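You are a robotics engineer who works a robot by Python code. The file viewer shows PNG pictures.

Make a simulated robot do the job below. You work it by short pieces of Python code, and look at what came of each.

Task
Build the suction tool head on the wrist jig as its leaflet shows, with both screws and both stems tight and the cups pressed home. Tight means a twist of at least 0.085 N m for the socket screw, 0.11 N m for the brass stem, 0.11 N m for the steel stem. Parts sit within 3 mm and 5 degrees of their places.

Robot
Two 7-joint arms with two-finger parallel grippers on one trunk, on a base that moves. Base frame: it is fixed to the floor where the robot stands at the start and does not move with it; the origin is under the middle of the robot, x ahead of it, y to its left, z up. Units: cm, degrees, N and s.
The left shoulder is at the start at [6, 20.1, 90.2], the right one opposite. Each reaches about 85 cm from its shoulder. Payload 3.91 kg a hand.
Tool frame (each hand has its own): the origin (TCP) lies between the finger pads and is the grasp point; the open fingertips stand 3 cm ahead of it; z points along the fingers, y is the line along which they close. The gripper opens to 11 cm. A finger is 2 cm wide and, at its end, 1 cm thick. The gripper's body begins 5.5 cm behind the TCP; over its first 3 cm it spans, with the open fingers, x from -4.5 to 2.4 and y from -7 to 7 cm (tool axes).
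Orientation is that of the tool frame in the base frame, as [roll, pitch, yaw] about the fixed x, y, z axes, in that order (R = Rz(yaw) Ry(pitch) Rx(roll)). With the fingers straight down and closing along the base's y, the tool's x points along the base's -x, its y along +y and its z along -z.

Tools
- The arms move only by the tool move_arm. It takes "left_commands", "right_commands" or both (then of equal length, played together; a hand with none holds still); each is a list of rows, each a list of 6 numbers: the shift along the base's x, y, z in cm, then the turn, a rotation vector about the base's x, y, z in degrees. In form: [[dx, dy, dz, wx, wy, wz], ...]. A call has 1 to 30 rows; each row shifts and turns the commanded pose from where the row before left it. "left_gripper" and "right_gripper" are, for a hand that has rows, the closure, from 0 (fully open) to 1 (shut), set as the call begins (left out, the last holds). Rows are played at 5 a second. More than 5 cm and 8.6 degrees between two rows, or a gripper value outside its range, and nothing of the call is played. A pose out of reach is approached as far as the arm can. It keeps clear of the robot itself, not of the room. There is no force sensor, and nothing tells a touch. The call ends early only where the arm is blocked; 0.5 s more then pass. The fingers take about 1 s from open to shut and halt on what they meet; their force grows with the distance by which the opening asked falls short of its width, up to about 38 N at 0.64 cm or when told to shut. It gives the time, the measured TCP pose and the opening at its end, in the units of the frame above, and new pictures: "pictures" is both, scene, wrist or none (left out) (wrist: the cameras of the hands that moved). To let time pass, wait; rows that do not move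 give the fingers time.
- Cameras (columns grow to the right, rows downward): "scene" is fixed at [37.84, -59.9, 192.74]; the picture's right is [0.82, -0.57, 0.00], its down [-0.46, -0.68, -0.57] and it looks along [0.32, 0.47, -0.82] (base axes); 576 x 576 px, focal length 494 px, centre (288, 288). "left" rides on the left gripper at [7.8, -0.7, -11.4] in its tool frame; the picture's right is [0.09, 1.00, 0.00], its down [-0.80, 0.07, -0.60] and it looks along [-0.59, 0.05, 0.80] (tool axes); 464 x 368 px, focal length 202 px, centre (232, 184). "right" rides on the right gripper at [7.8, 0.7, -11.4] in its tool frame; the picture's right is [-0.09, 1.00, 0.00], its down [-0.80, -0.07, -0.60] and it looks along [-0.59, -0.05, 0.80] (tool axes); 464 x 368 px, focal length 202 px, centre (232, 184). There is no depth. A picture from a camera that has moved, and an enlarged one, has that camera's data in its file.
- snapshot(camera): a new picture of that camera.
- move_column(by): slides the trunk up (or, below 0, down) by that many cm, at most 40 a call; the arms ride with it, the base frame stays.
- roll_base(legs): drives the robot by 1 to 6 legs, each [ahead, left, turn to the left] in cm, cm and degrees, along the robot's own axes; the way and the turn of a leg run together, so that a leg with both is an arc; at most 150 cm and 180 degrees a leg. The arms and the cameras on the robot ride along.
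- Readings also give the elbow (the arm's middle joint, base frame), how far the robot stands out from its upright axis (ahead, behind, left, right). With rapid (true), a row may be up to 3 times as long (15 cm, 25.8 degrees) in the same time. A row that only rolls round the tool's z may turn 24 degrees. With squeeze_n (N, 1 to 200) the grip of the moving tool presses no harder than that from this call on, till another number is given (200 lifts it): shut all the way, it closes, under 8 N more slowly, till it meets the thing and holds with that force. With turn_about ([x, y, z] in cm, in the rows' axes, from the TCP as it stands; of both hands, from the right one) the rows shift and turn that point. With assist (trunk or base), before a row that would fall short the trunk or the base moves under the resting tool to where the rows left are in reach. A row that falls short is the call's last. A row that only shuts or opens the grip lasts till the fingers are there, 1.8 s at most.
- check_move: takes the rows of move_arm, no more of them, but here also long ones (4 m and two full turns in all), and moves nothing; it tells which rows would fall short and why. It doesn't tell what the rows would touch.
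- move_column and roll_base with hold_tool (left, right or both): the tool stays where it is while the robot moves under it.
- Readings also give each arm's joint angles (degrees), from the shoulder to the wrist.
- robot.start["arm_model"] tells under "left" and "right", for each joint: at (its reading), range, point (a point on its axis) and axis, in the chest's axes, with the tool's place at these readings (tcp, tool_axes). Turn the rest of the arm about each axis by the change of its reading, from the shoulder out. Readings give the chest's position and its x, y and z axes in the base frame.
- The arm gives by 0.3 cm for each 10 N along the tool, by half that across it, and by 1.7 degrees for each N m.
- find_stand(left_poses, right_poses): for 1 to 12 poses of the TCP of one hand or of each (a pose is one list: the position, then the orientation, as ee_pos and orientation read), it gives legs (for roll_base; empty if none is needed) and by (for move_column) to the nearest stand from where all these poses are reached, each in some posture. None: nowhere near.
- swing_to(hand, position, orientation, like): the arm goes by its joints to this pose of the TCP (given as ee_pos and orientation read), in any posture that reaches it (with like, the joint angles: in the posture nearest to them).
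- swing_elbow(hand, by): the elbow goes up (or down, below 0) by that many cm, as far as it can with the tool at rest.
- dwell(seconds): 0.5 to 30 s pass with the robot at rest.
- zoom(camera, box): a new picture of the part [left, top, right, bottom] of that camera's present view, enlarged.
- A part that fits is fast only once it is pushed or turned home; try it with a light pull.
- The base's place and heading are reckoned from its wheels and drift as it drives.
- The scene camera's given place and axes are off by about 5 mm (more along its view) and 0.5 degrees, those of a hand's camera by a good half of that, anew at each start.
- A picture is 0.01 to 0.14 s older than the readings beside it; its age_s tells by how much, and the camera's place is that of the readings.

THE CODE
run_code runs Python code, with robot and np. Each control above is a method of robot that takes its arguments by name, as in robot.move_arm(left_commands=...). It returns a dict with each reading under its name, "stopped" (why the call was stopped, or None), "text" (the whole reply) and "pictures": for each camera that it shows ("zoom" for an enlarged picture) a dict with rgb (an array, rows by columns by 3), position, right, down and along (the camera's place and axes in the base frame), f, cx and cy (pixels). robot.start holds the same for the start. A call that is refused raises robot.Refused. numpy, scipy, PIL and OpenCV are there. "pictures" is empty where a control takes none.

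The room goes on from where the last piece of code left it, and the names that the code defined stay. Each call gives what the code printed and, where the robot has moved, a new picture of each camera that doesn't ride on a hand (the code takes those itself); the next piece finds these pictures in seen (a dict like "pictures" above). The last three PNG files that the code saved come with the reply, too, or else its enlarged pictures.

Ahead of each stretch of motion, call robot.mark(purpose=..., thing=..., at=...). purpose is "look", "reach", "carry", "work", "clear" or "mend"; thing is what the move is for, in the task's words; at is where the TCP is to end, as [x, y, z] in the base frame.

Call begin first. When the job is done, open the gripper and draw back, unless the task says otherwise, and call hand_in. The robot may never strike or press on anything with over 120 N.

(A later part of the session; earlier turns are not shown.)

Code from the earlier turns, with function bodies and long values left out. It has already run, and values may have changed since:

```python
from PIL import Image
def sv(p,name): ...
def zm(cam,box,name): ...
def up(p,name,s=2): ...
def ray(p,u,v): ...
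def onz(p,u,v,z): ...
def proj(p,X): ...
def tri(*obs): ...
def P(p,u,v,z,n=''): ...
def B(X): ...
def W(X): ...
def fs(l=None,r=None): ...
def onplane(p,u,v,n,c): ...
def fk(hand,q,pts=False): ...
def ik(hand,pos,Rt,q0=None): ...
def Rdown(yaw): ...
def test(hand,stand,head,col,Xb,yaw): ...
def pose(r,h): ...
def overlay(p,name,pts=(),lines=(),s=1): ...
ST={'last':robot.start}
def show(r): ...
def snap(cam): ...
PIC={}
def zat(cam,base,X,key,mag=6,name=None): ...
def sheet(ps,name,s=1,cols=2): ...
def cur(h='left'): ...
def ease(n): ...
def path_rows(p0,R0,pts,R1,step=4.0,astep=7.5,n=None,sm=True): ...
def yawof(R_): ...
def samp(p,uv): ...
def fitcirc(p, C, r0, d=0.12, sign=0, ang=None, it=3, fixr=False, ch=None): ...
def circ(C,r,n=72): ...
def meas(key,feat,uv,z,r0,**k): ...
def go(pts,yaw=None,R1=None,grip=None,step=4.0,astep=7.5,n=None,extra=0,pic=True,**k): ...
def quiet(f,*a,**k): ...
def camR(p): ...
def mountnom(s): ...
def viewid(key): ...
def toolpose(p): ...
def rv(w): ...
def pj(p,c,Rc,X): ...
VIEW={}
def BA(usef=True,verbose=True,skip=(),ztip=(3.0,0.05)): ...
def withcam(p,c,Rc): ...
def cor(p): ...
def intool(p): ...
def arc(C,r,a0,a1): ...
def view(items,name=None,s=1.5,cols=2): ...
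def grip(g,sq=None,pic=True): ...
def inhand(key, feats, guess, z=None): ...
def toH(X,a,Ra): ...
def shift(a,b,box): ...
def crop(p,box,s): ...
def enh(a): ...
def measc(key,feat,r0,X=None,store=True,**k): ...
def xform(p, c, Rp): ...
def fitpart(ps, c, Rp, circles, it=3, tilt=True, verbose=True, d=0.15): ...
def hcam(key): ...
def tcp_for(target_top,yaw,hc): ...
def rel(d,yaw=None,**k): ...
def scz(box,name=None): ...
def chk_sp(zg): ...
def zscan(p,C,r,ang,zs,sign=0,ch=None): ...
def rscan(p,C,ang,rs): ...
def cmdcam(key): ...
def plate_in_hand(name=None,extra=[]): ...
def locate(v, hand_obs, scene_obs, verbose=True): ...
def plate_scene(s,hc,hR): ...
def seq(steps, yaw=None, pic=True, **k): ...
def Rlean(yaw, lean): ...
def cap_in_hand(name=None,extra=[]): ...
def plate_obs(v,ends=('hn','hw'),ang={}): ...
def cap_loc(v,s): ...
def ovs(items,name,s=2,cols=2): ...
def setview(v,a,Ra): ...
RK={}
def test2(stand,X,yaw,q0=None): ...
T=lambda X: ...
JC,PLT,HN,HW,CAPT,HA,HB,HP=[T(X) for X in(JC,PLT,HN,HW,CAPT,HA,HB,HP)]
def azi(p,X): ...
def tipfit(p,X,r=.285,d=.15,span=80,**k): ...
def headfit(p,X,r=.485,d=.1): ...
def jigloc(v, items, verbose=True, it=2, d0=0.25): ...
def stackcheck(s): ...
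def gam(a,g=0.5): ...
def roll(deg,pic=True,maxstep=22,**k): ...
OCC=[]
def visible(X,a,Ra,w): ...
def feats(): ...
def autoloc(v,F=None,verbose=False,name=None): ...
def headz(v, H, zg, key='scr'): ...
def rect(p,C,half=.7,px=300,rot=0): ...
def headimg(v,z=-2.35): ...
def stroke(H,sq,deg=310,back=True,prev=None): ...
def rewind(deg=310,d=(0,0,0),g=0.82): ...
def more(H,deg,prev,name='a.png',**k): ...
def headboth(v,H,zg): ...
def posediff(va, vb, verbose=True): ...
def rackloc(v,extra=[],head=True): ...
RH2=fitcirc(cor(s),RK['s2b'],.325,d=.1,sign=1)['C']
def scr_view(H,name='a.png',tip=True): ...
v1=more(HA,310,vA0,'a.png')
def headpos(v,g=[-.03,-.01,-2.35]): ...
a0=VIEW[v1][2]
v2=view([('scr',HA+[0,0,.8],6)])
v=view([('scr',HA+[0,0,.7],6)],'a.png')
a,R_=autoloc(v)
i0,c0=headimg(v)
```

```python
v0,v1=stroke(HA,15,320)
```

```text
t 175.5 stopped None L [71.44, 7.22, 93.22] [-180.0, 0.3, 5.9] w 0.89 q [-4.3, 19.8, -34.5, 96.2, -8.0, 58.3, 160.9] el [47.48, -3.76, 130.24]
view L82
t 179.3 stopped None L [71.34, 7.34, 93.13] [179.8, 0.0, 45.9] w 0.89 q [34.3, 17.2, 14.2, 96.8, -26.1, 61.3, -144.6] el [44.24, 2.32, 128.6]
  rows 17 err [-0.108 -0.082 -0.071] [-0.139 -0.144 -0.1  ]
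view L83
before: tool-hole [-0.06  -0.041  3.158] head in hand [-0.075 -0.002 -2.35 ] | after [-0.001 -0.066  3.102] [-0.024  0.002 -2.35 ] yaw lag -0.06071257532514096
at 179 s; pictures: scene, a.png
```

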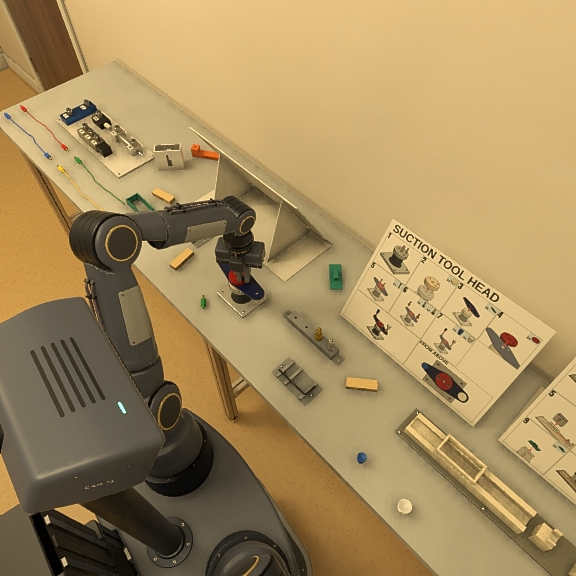

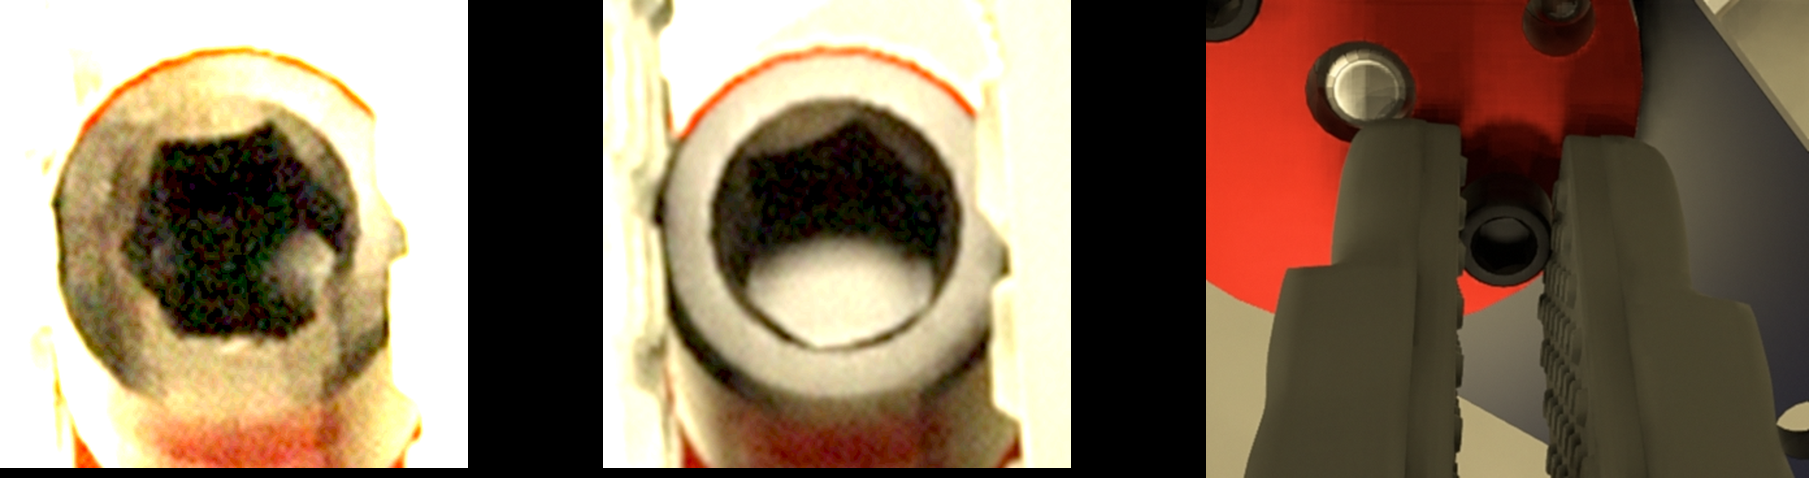

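```python
r=robot.zoom(camera='scene',box=[345,250,475,380]); Image.fromarray(r['pictures']['zoom']['rgb']).resize((1100,1100),Image.LANCZOS).save('b.png')
r=rewind(320)
v0,v1=stroke(HA,15,320)
```

```text
t 180.0 stopped None L [71.27, 7.29, 93.32] [179.7, -0.2, 46.2] w 1.98 q [34.2, 17.0, 14.1, 96.8, -26.0, 61.6, -144.2] el [44.0, 2.23, 128.38]
t 183.7 stopped None L [71.29, 7.33, 93.16] [179.9, 0.0, 6.2] w 1.98 q [-3.7, 19.4, -33.9, 96.7, -8.1, 57.7, 161.3] el [47.4, -3.72, 130.51]
  rows 17 err [-0.158 -0.092 -0.041] [-0.099 -0.011  0.2  ]
t 184.9 stopped None L [71.27, 7.32, 93.17] [179.9, 0.1, 6.3] w 0.92 q [-3.7, 19.5, -33.9, 96.6, -8.0, 57.9, 161.2] el [47.4, -3.72, 130.51]
view L84
t 188.7 stopped None L [71.34, 7.36, 93.07] [179.8, 0.3, 45.9] w 0.92 q [34.7, 17.5, 14.7, 96.5, -26.1, 61.8, -144.4] el [44.17, 2.41, 128.39]
  rows 17 err [-0.108 -0.062 -0.131] [-0.355  0.065 -0.099]
view L85
before: tool-hole [-0.13  -0.047  3.156] head in hand [-0.19  -0.012 -2.35 ] | after [-0.057 -0.123  3.107] [-0.176 -0.009 -2.35 ] yaw lag -0.01235592148697151
at 189 s; pictures: scene, b.png, a.png
```

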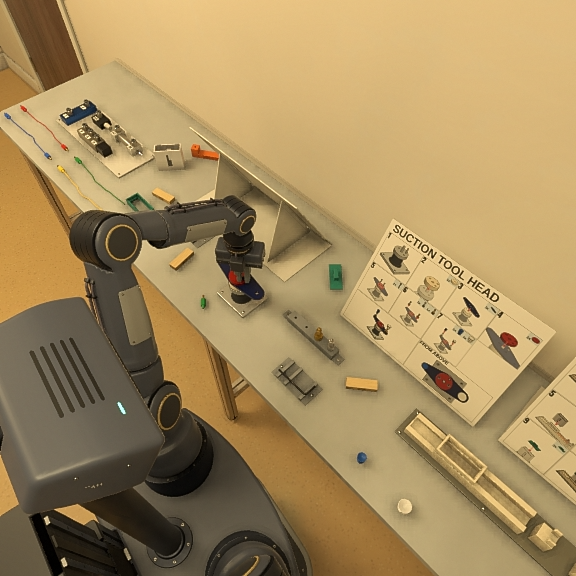

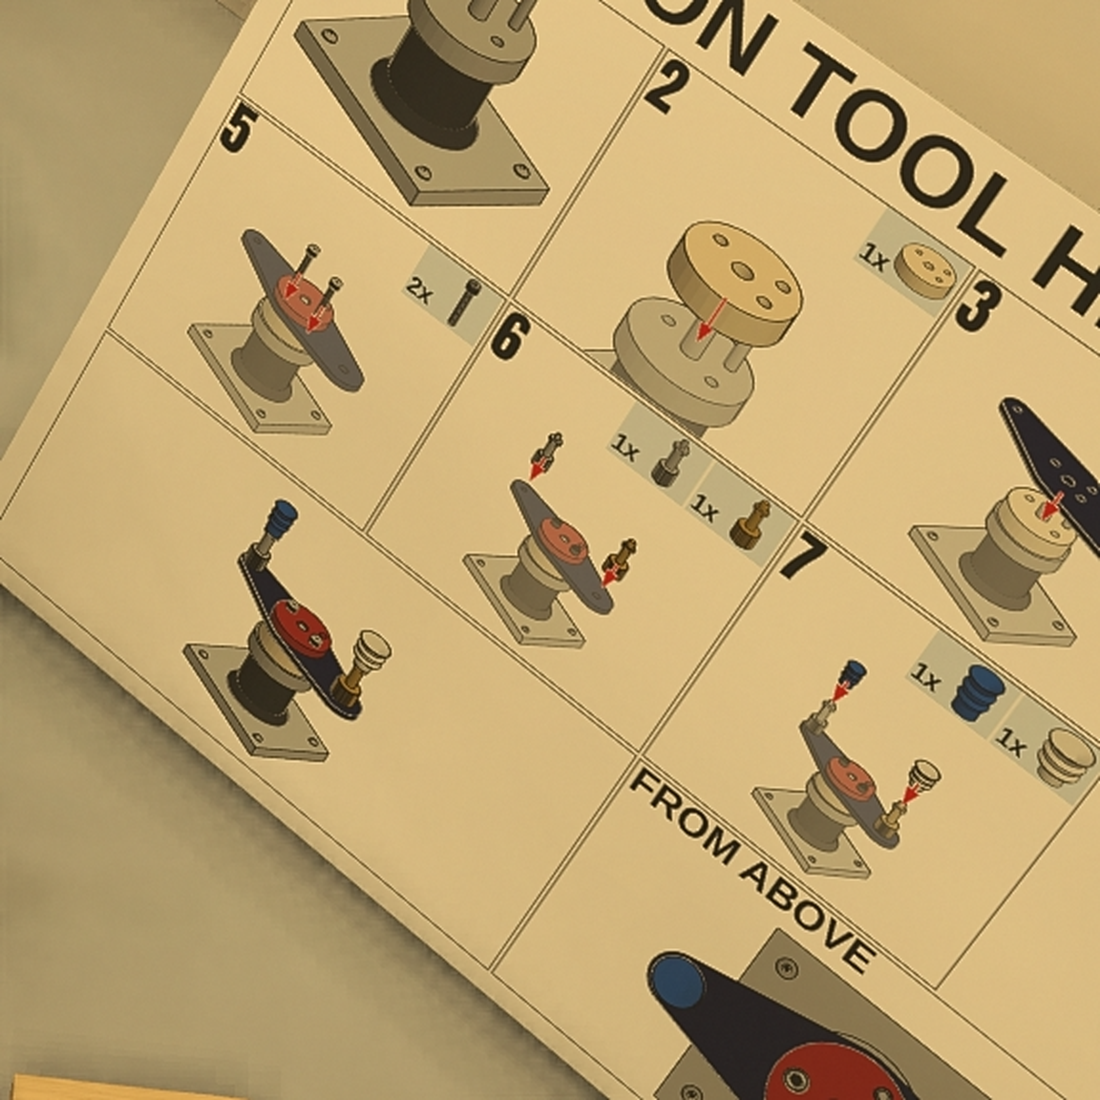

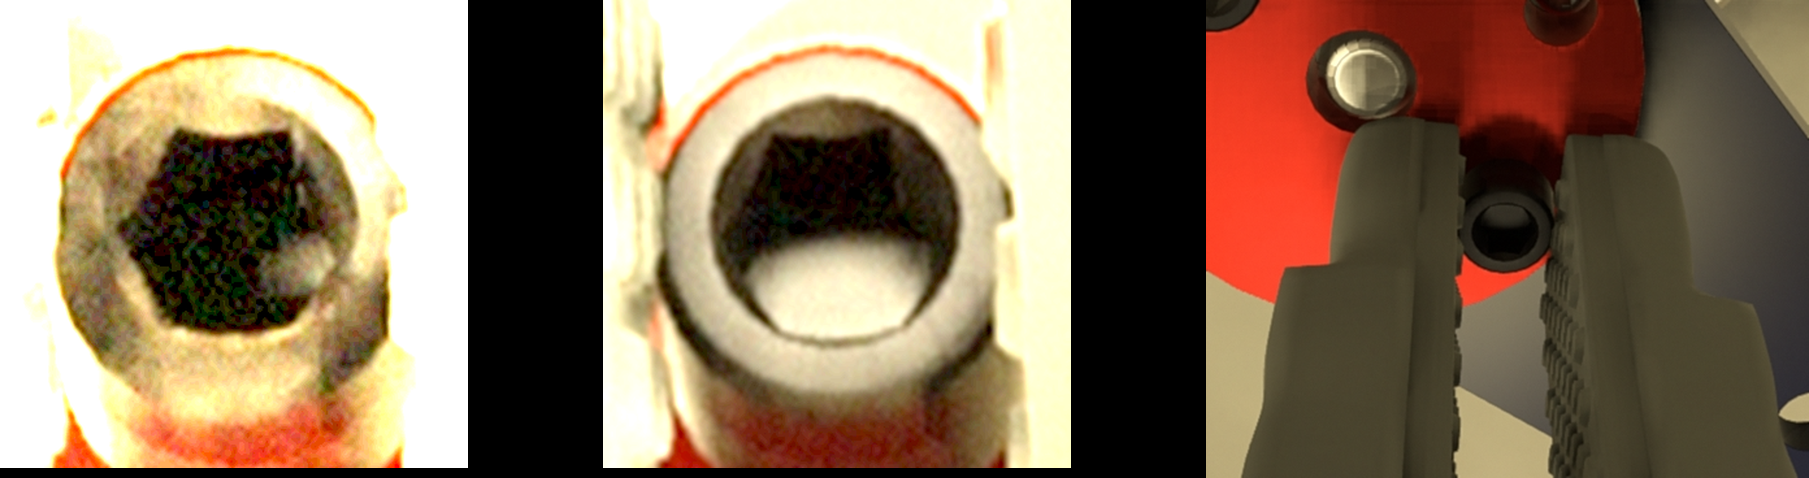

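```python
r=rewind(320,d=(0.1,0.03,0))
v0,v1=stroke(HA,15,320)
```

```text
t 189.2 stopped None L [71.33, 7.25, 93.23] [-180.0, -0.1, 45.9] w 1.98 q [34.6, 17.2, 14.6, 96.8, -26.4, 61.4, -144.3] el [44.29, 2.46, 128.7]
t 193.1 stopped None L [71.62, 7.28, 93.15] [-179.9, 0.1, 6.4] w 1.98 q [-5.3, 20.3, -35.9, 96.1, -7.1, 57.8, 160.9] el [47.79, -3.75, 130.25]
  rows 17 err [ 0.072 -0.172 -0.051] [0.089 0.11  0.4  ]
t 194.4 stopped None L [71.58, 7.31, 93.14] [-179.8, 0.2, 5.9] w 0.87 q [-5.3, 20.2, -35.9, 96.2, -7.2, 57.9, 160.5] el [47.79, -3.75, 130.25]
view L86
t 198.2 stopped None L [71.45, 7.44, 93.04] [-179.8, 0.3, 45.9] w 0.85 q [35.7, 17.9, 16.1, 96.0, -26.9, 62.4, -144.1] el [44.44, 2.8, 127.94]
  rows 17 err [-0.098 -0.012 -0.161] [-0.077  0.352 -0.101]
view L87
before: tool-hole [ 0.134 -0.025  3.077] head in hand [ 0.071 -0.009 -2.35 ] | after [0.118 0.043 3.039] [ 0.056 -0.009 -2.35 ] yaw lag -0.0554851323382195
at 198 s; pictures: scene, a.png
```

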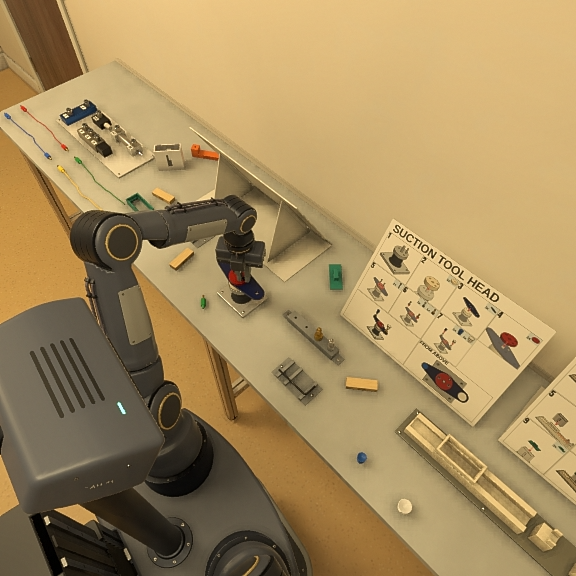

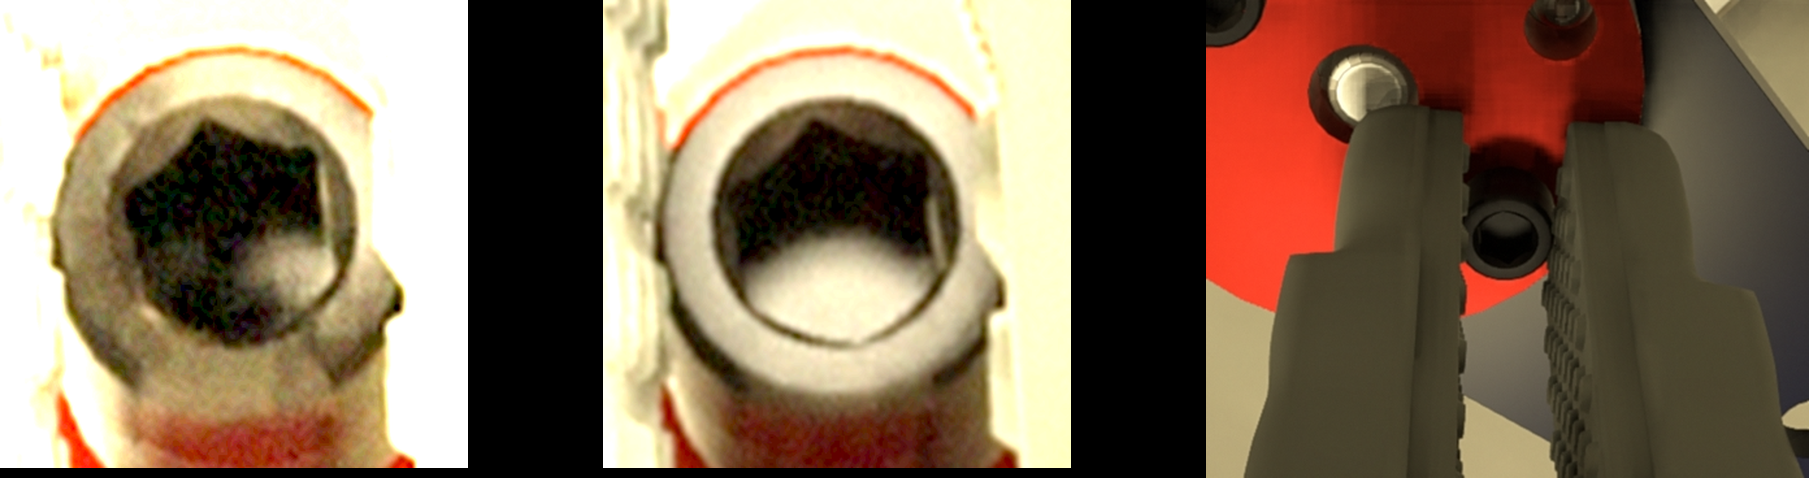

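```python
r=rewind(315,d=(-0.06,0.0,0.05))
r=grip(1.0,30)
v0=view([('scr',HA+[0,0,.7],6)]);a0,R0_=autoloc(v0);i0,c0=headimg(v0);print(a0-HA,c0)
v1=more(HA,255,v0)
```

```text
t 199.2 stopped None L [71.54, 7.44, 93.12] [-179.8, -0.2, 46.2] w 2.0 q [35.5, 17.6, 16.0, 96.2, -27.2, 62.1, -143.3] el [44.29, 2.93, 128.27]
t 203.0 stopped None L [71.34, 7.48, 93.19] [179.9, 0.1, 1.2] w 2.0 q [-3.2, 19.4, -33.0, 96.3, -8.6, 58.3, 156.8] el [47.2, -3.6, 130.39]
  rows 17 err [-0.148  0.028 -0.061] [-0.102  0.098  0.2  ]
t 204.4 stopped None L [71.43, 7.35, 93.29] [-180.0, 0.2, 1.1] w 0.79 q [-3.2, 19.6, -33.0, 96.1, -8.6, 58.3, 156.8] el [47.39, -3.5, 130.2]
view L88
[ 0.048 -0.031  3.192] [-0.14  -0.027 -2.35 ]
t 207.6 stopped None L [71.41, 7.38, 93.24] [-179.9, 0.2, 106.0] w 0.76 q [28.0, 17.2, 6.1, 96.2, -23.1, 61.1, -86.9] el [44.94, 1.53, 128.88]
  rows 14 err [-0.078 -0.072 -0.011] [-0.22   0.041 -0.   ]
view L89
after [0.031 0.002 3.172] [-0.149 -0.026 -2.35 ] yaw lag 0.07733746995413071
at 208 s; pictures: scene, a.png
```

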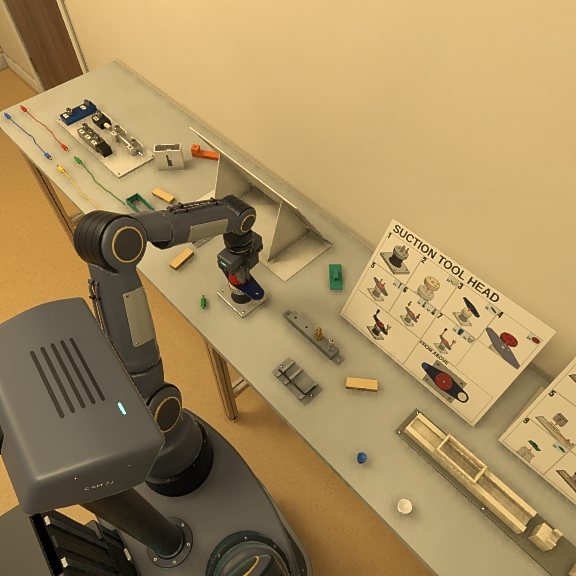

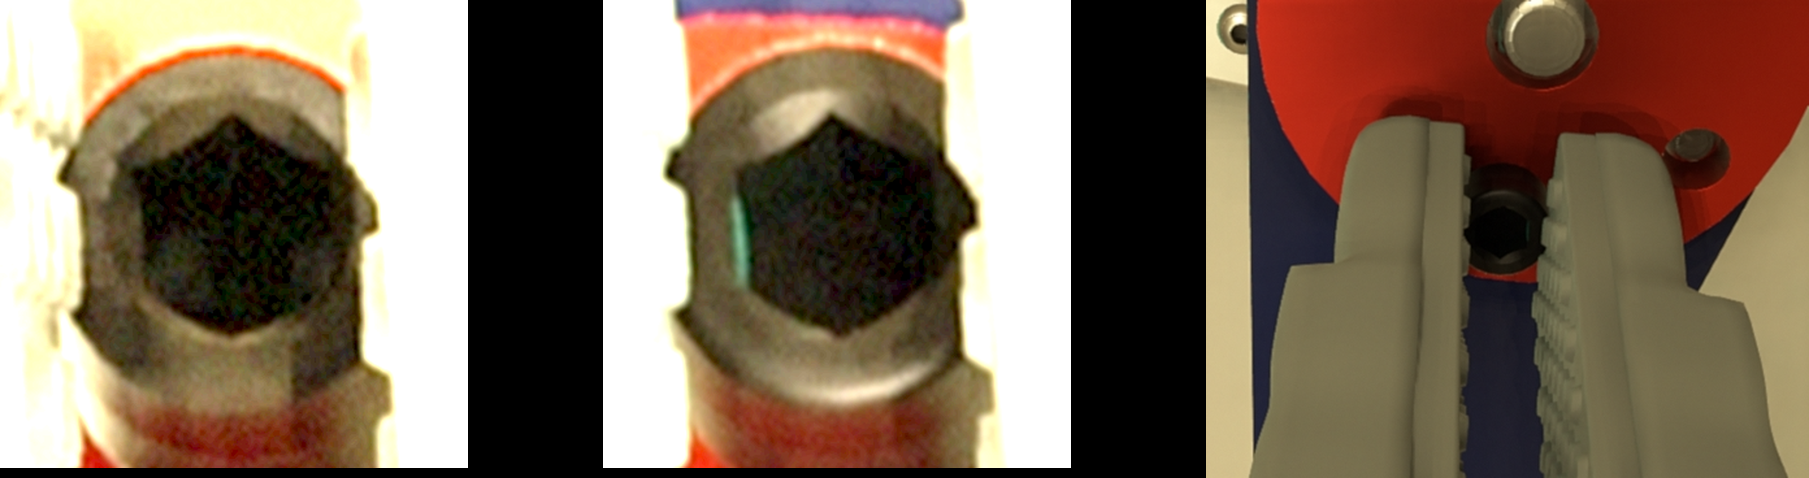

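```python
v2=more(HA,40,v1)
```

```text
t 208.4 stopped None L [71.58, 7.37, 93.22] [179.9, 0.0, 66.2] w 0.76 q [32.3, 17.2, 11.7, 96.5, -25.2, 61.3, -124.9] el [44.65, 2.17, 128.48]
  rows 2 err [ 0.092 -0.082 -0.031] [-0.041 -0.091  0.2  ]
view L90
after [ 0.04  -0.001  3.173] [-0.136 -0.026 -2.35 ] yaw lag 0.26703179731879345
at 208 s; pictures: scene, a.png
```

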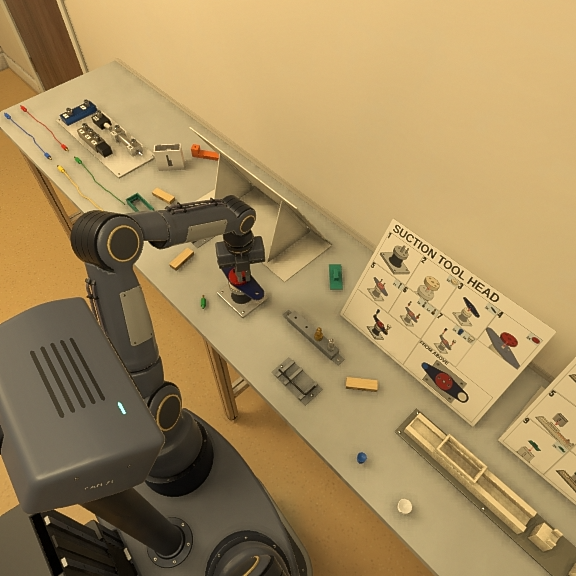

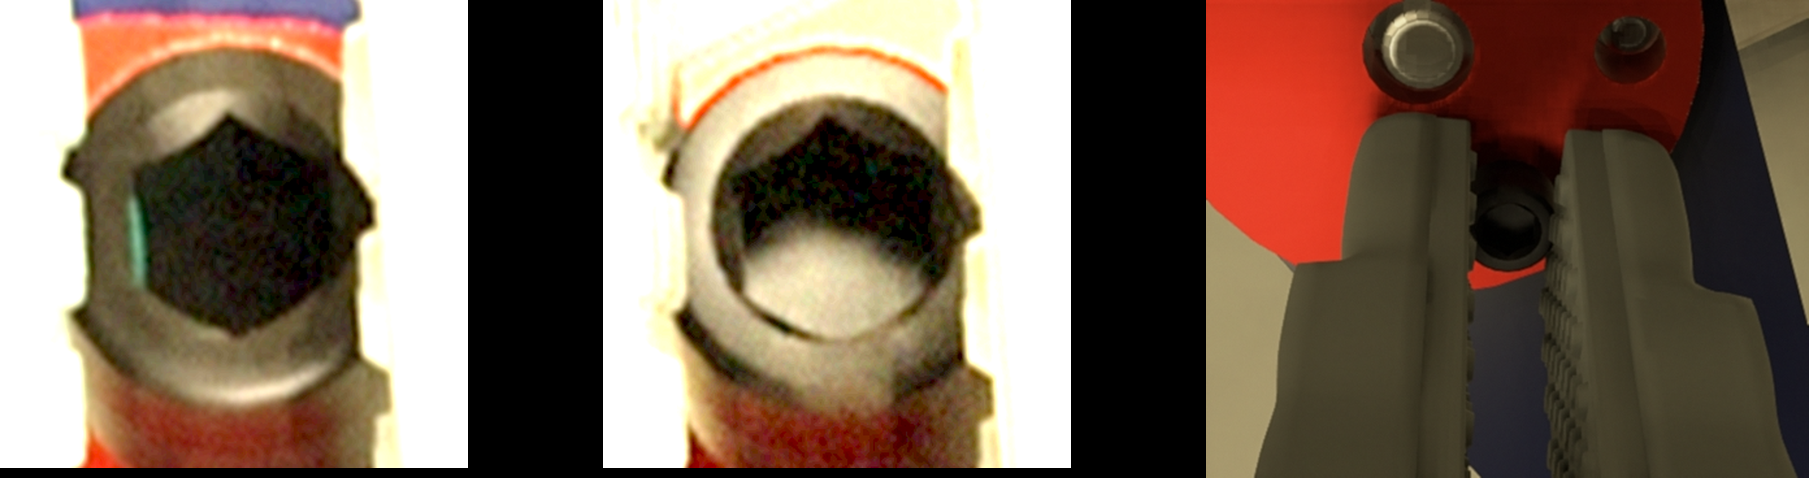

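```python
v3=more(HA,30,v2)
```

```text
t 209.4 stopped None L [71.55, 7.32, 93.22] [180.0, 0.0, 36.1] w 0.8 q [37.8, 17.8, 18.8, 96.4, -27.8, 62.3, -152.9] el [43.99, 2.99, 128.19]
  rows 2 err [ 0.062 -0.132 -0.031] [-0.  -0.   0.1]
view L91
after [ 0.008 -0.058  3.151] [-0.196 -0.034 -2.35 ] yaw lag 0.15550367977988344
at 209 s; pictures: scene, a.png
```

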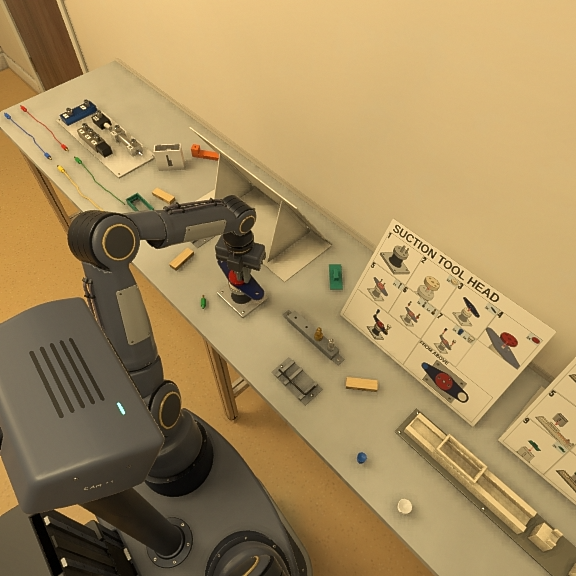

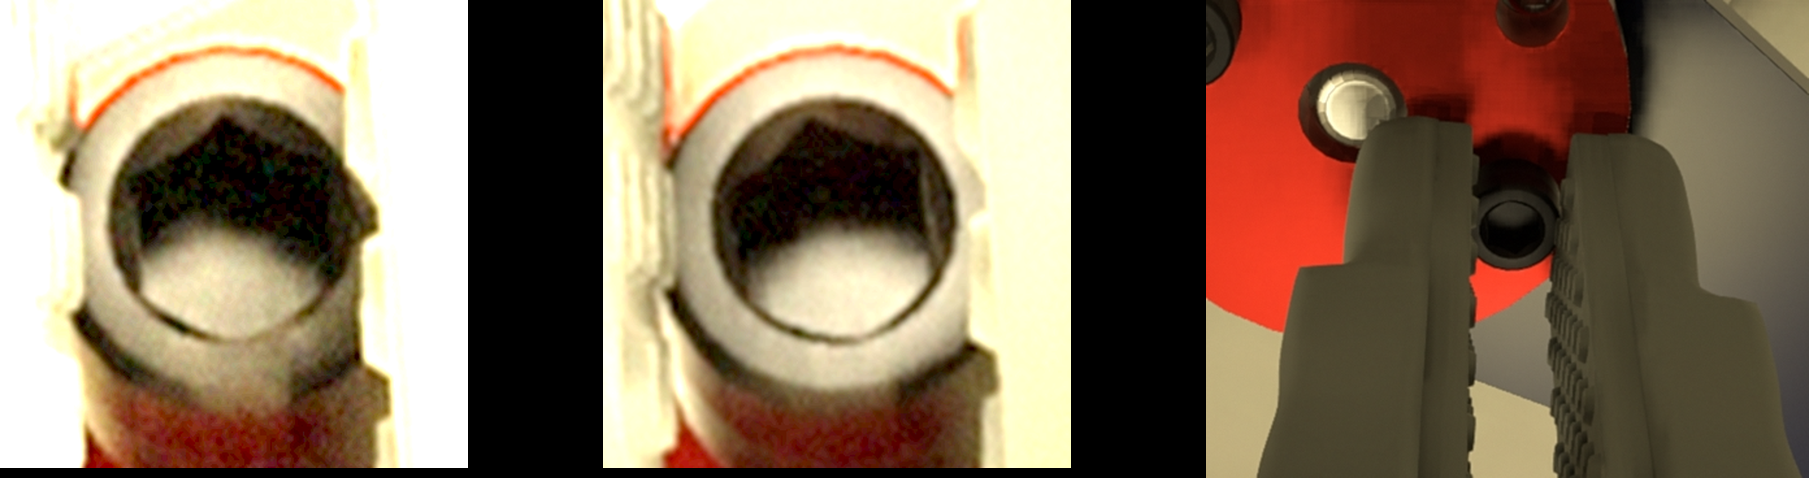

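```python
print([l for l in ST['last']['text'].split('\n') if 'allow' in l])
c=robot.check_move(left_commands=[[0,0,0,0,0,-14.]]);print(c['text'][:400])
v4=more(HA,14,v3)
```

```text
["left joints allow a turn about the tool's z of: [20.0, -360.0]"]
every row is in reach
t 210.2 stopped None L [71.61, 7.36, 93.23] [179.9, 0.1, 22.1] w 0.83 q [39.4, 17.9, 20.7, 96.4, -28.5, 62.6, -166.5] el [44.16, 3.36, 127.96]
  rows 2 err [ 0.122 -0.092 -0.021] [-0.13   0.055  0.1  ]
view L92
after [ 0.056 -0.016  3.151] [-0.129 -0.027 -2.35 ] yaw lag 0.24841936316184388
at 210 s; pictures: scene, a.png
```

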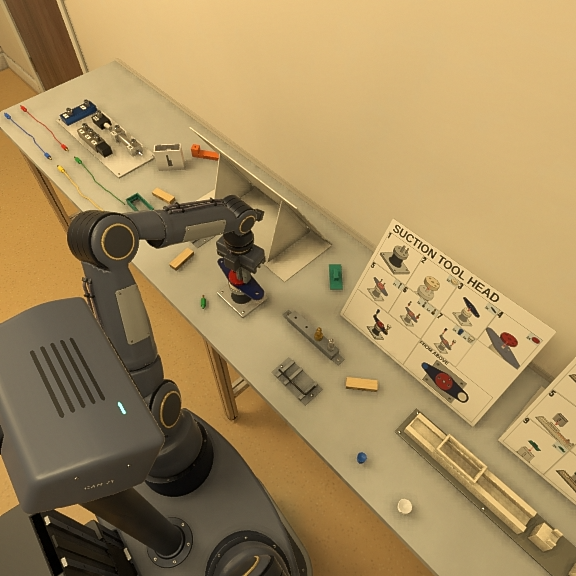

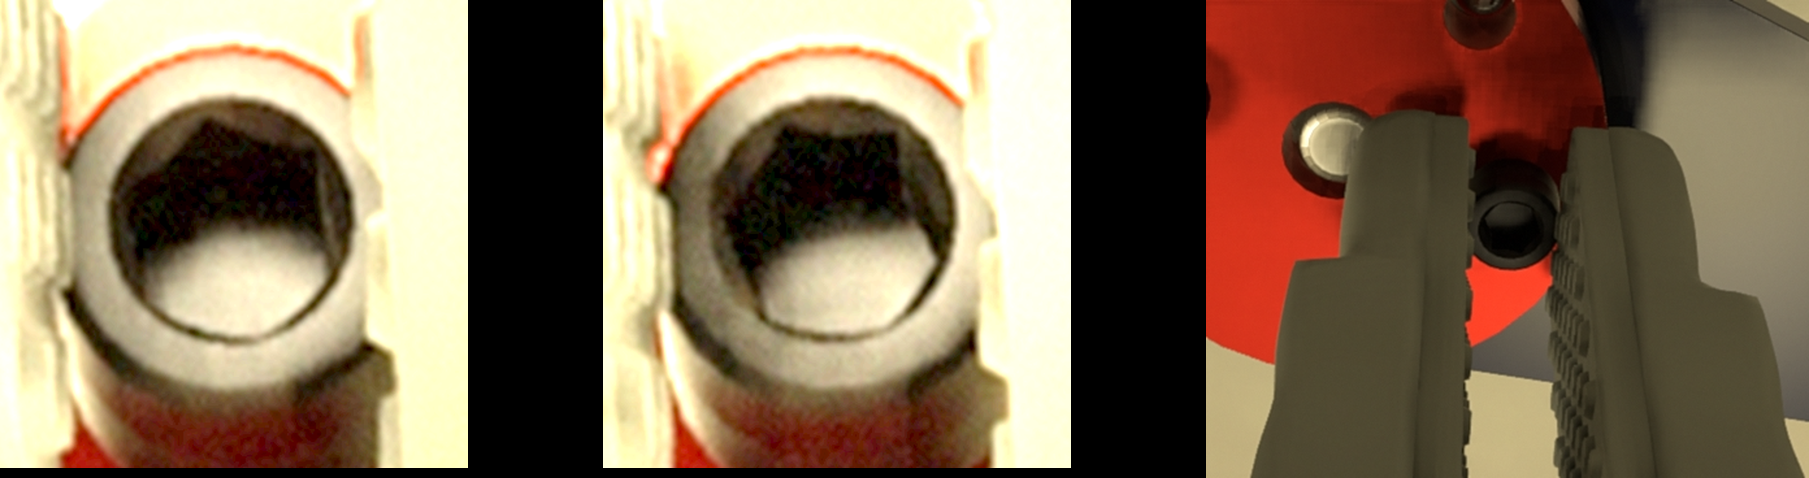

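```python
print([k for k in PIC if 'stem' in k or 'steel' in k or 'brass' in k])
ks=[k for k in PIC if 'stem' in k or 'steel' in k or 'brass' in k]
sheet([PIC[k] for k in ks],'a.png',1.3,3)
```

```text
['L31stems', 'L35stems', 'L36stems', 'L39stems', 'L72stems', 'L72steel', 'L74stems', 'L74steel']
at 210 s; pictures: a.png
```

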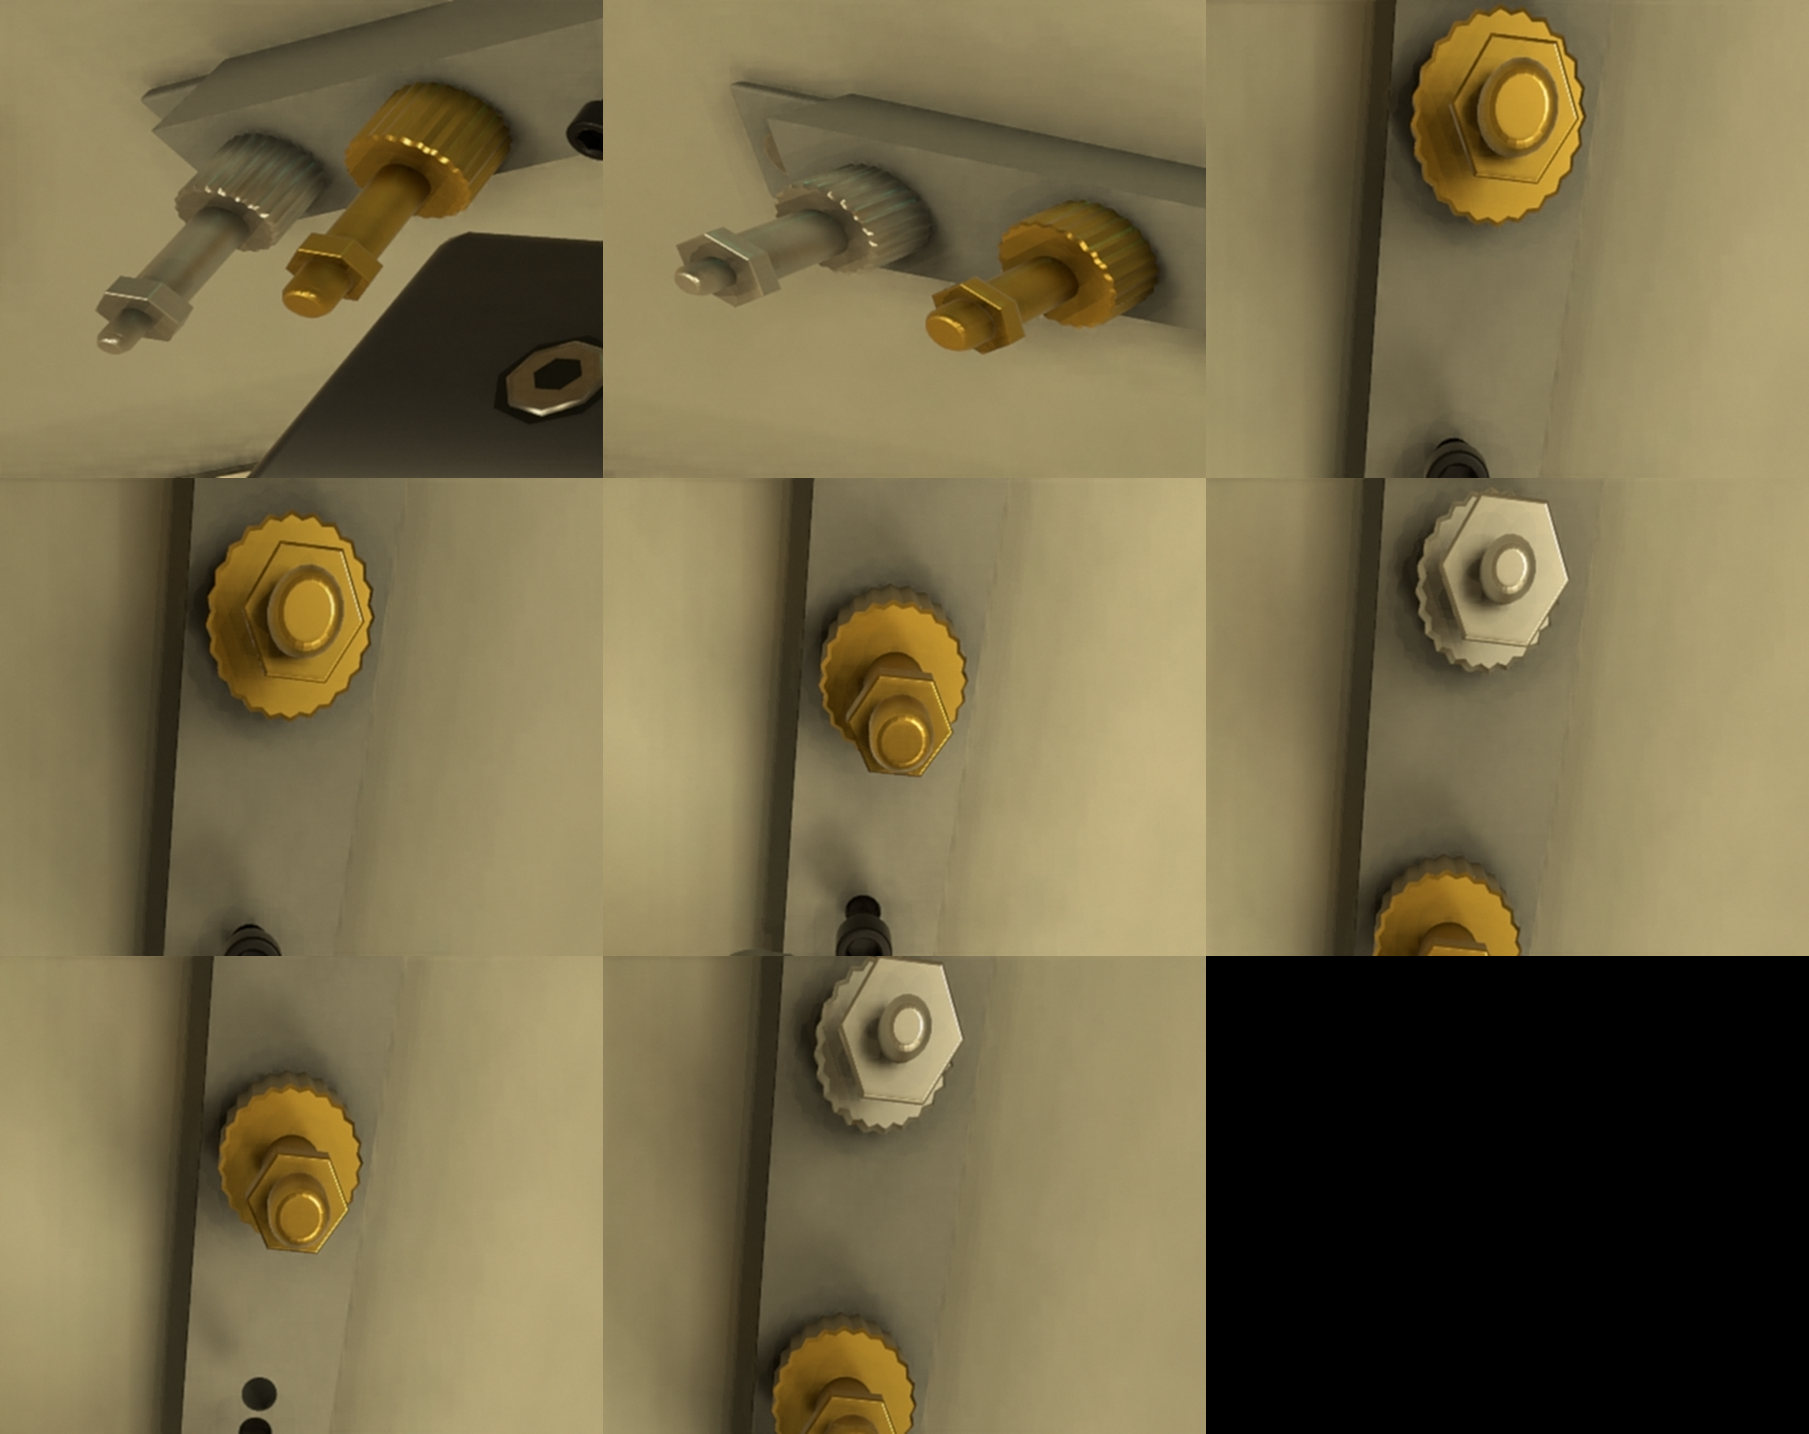

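```python
def ring(xy,z,r,n=48,a0=0):
    A=np.radians(a0+np.arange(n+1)*360/n);return np.stack([xy[0]+r*np.cos(A),xy[1]+r*np.sin(A),0*A+z],1)
for k in ['L72stems','L74stems','L36stems','L39stems']:
    f=fitcirc(cor(k),[*RK['brass'][:2],83.7],1.05,d=.25,sign=-1,ch=[1,0,-1]);print(k,f['C'],f['r'],f['n'],f['sd'])
ims=[]
for k in ['L35stems','L31stems']:
    p=cor(k);L=[]
    for n,rk in (('brass',1.05),('steel',.95)):
        xy=RK[n][:2]
        L+=[ring(xy,82.36,rk),ring(xy,83.7,rk),ring(xy,86.87,.25),ring(xy,86.2,.75,6,9)]
    overlay(p,'t.png',lines=L,s=2);ims.append(np.array(Image.open('t.png')))
sheet(ims,'a.png',1,2)
```

```text
L72stems [ 79.802 -13.836  83.7  ] 1.0673065677769247 47 0.017448134323254837
L74stems [ 79.784 -13.83   83.7  ] 1.0623357547760206 43 0.02195976236409341
L36stems [ 79.835 -13.935  83.7  ] 1.056997953913571 57 0.020089549737719717
L39stems [ 79.826 -13.835  83.7  ] 1.0547273057995492 58 0.01873692843047632
at 210 s; pictures: t.png, a.png
```

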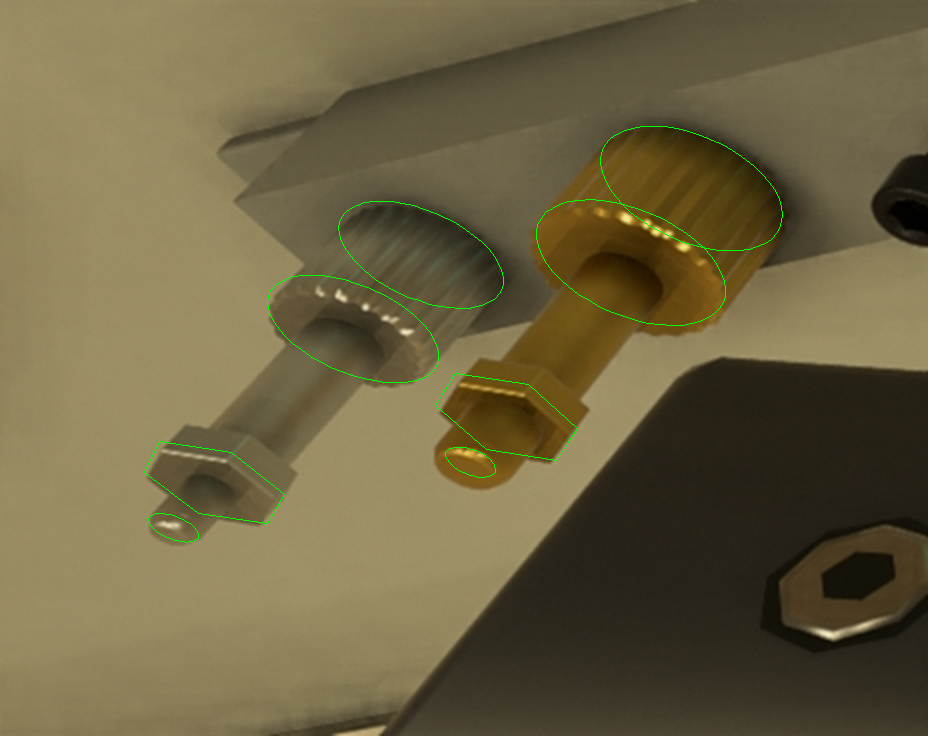

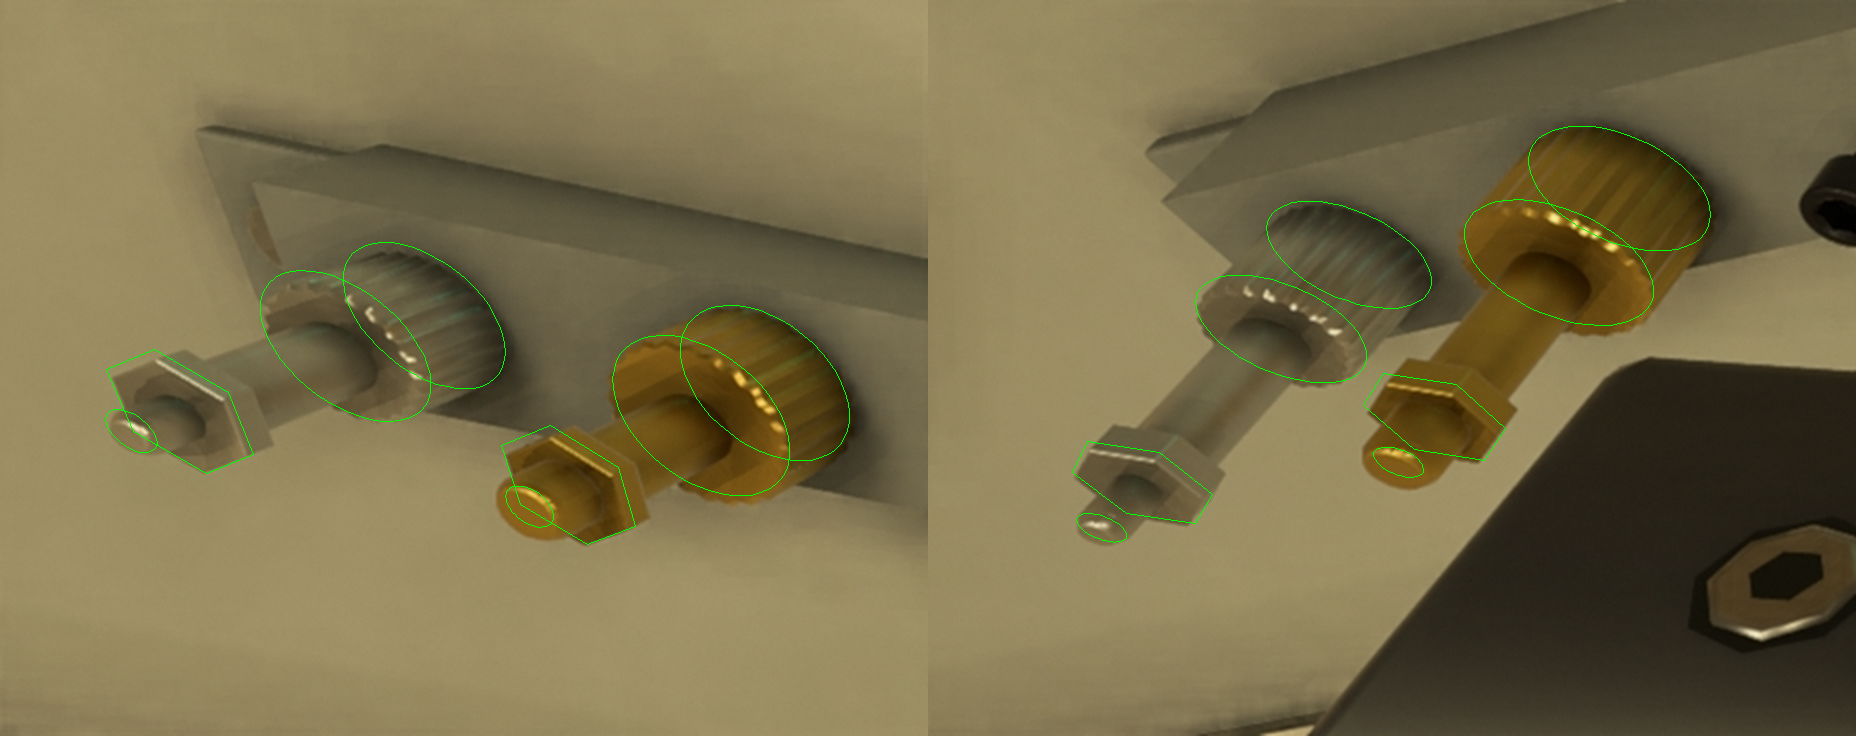

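```python
def trap(n,ramp=3):
    w=np.minimum(np.minimum(np.arange(n)+.7,n-np.arange(n)-.3)/ramp,1);return w/w.sum()
def gow_rows(pts,dyaw,n=None,step=4.0,lead=0):
    p0,R0=ST['cmd'];pts=[pts] if np.ndim(pts)==1 else pts
    if n is None:
        n=len(path_rows(p0,R0,pts,R0,step))
        while trap(n).max()*abs(dyaw)>8.45:n+=1
    rows=path_rows(p0,R0,pts,R0,n=n)
    for r_,w in zip(rows,trap(n)*dyaw):r_[3:]=[0.,0.,float(w)]
    return [[0.]*6]*lead+rows
def gow(pts,dyaw,n=None,step=4.0,lead=0,**k):
    rows=gow_rows(pts,dyaw,n,step,lead);return seq([[r_[0],r_[1],r_[2],r_[5]] for r_ in rows],**k)
OCC.append((HA.copy(),0.6,90,90.75))
for k in ['L72steel','L74steel']:
    f=fitcirc(cor(k),[*RK['steel'][:2],86.87],.2,d=.12,sign=-1);print(k,f['C'],f['r'],f['n'],f['sd'])
p0=ST['cmd'][0];print(p0,yawof(ST['cmd'][1]))
SH=np.array([80.45,-18.05,91.0])
pts=[p0+[0,0,5.0],[79.5,-15,98.2],SH]
rows=gow_rows(pts,222,n=29,lead=1);A=np.array(rows);print(np.c_[p0+np.cumsum(A[:,:3],0),A[:,5]].round(2))
print(robot.check_move(left_commands=rows)['text'][:500])
```

```text
L72steel [ 80.414 -18.08   86.87 ] 0.15233717053297288 59 0.003231927892142574
L74steel [ 80.407 -18.057  86.87 ] 0.1526430548233084 58 0.003242547974682078
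[71.488  7.452 93.251] -158.0
[[ 71.49   7.45  93.25   0.  ]
 [ 71.49   7.45  93.56   1.96]
 [ 71.49   7.45  94.49   4.77]
 [ 71.53   7.33  95.71   7.57]
 [ 71.75   6.71  96.72   8.41]
 [ 72.11   5.7   97.31   8.41]
 [ 72.51   4.58  97.63   8.41]
 [ 72.93   3.42  97.84   8.41]
 [ 73.34   2.26  97.99   8.41]
 [ 73.76   1.1   98.08   8.41]
 [ 74.17  -0.07  98.16   8.41]
 [ 74.59  -1.24  98.2    8.41]
 [ 75.01  -2.41  98.23   8.41]
 [ 75.42  -3.58  98.23   8.41]
 [ 75.84  -4.75  98.22   8.41]
 [ 76.26  -5.92  98.19   8.41]
 [ 76.67  -7.09  98.13   8.41]
 [ 77.09  -8.25  98.04   8.41]
 [ 77.5   -9.42  97.92   8.41]
 [ 77.91 -10.58  97.75   8.41]
 [ 78.32 -11.73  97.54   8.41]
 [ 78.72 -12.86  97.22   8.41]
 [ 79.1  -13.95  96.78   8.41]
 [ 79.45 -14.97  96.18   8.41]
 [ 79.76 -15.87  95.39   8.41]
 [ 79.98 -16.54  94.37   8.41]
 [ 80.15 -17.09  93.27   8.41]
 [ 80.3  -17.57  92.14   7.57]
 [ 80.41 -17.93  91.28   4.77]
 [ 80.45 -18.05  91.     1.96]]
every row is in reach
at 210 s; pictures: scene
```

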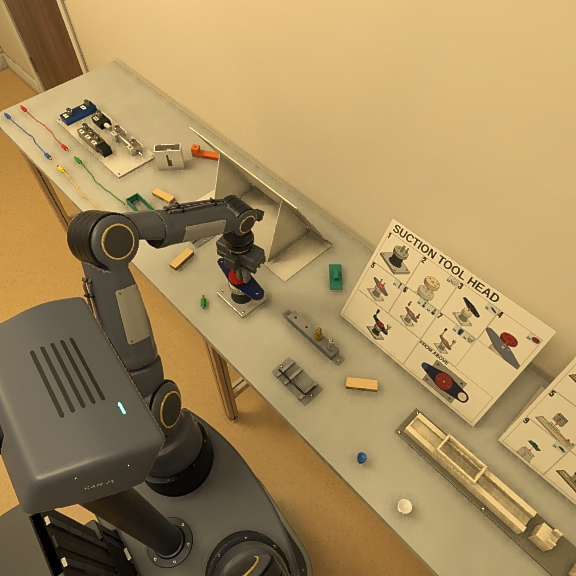

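```python
robot.mark(purpose='clear',thing='socket screw 2',at=[71.5,7.4,96.0])
grip(0.735,pic=False)
robot.mark(purpose='reach',thing='steel stem',at=[80.42,-18.06,85.56])
r=gow(pts,229,n=30)
v=view([('steel',[*RK['steel'][:2],85.3],4),('brass',[*RK['brass'][:2],85],4),('h2',RH2,6)],'a.png',1.5,2)
```

```text
t 211.0 stopped None L [71.42, 7.27, 93.3] [179.9, 0.1, 22.0] w 2.93 q [39.4, 17.8, 20.8, 96.4, -28.4, 62.7, -166.6] el [44.07, 3.24, 128.02]
t 217.7 stopped None L [80.61, -18.33, 90.87] [179.8, 0.1, -109.0] w 2.93 q [-15.9, 36.1, -7.2, 90.4, -18.3, 58.7, 90.2] el [55.31, -9.56, 127.93]
  rows 30 err [ 0.16 -0.28 -0.13] [0.16  0.157 0.   ]
view L93
at 218 s; pictures: scene, a.png
```

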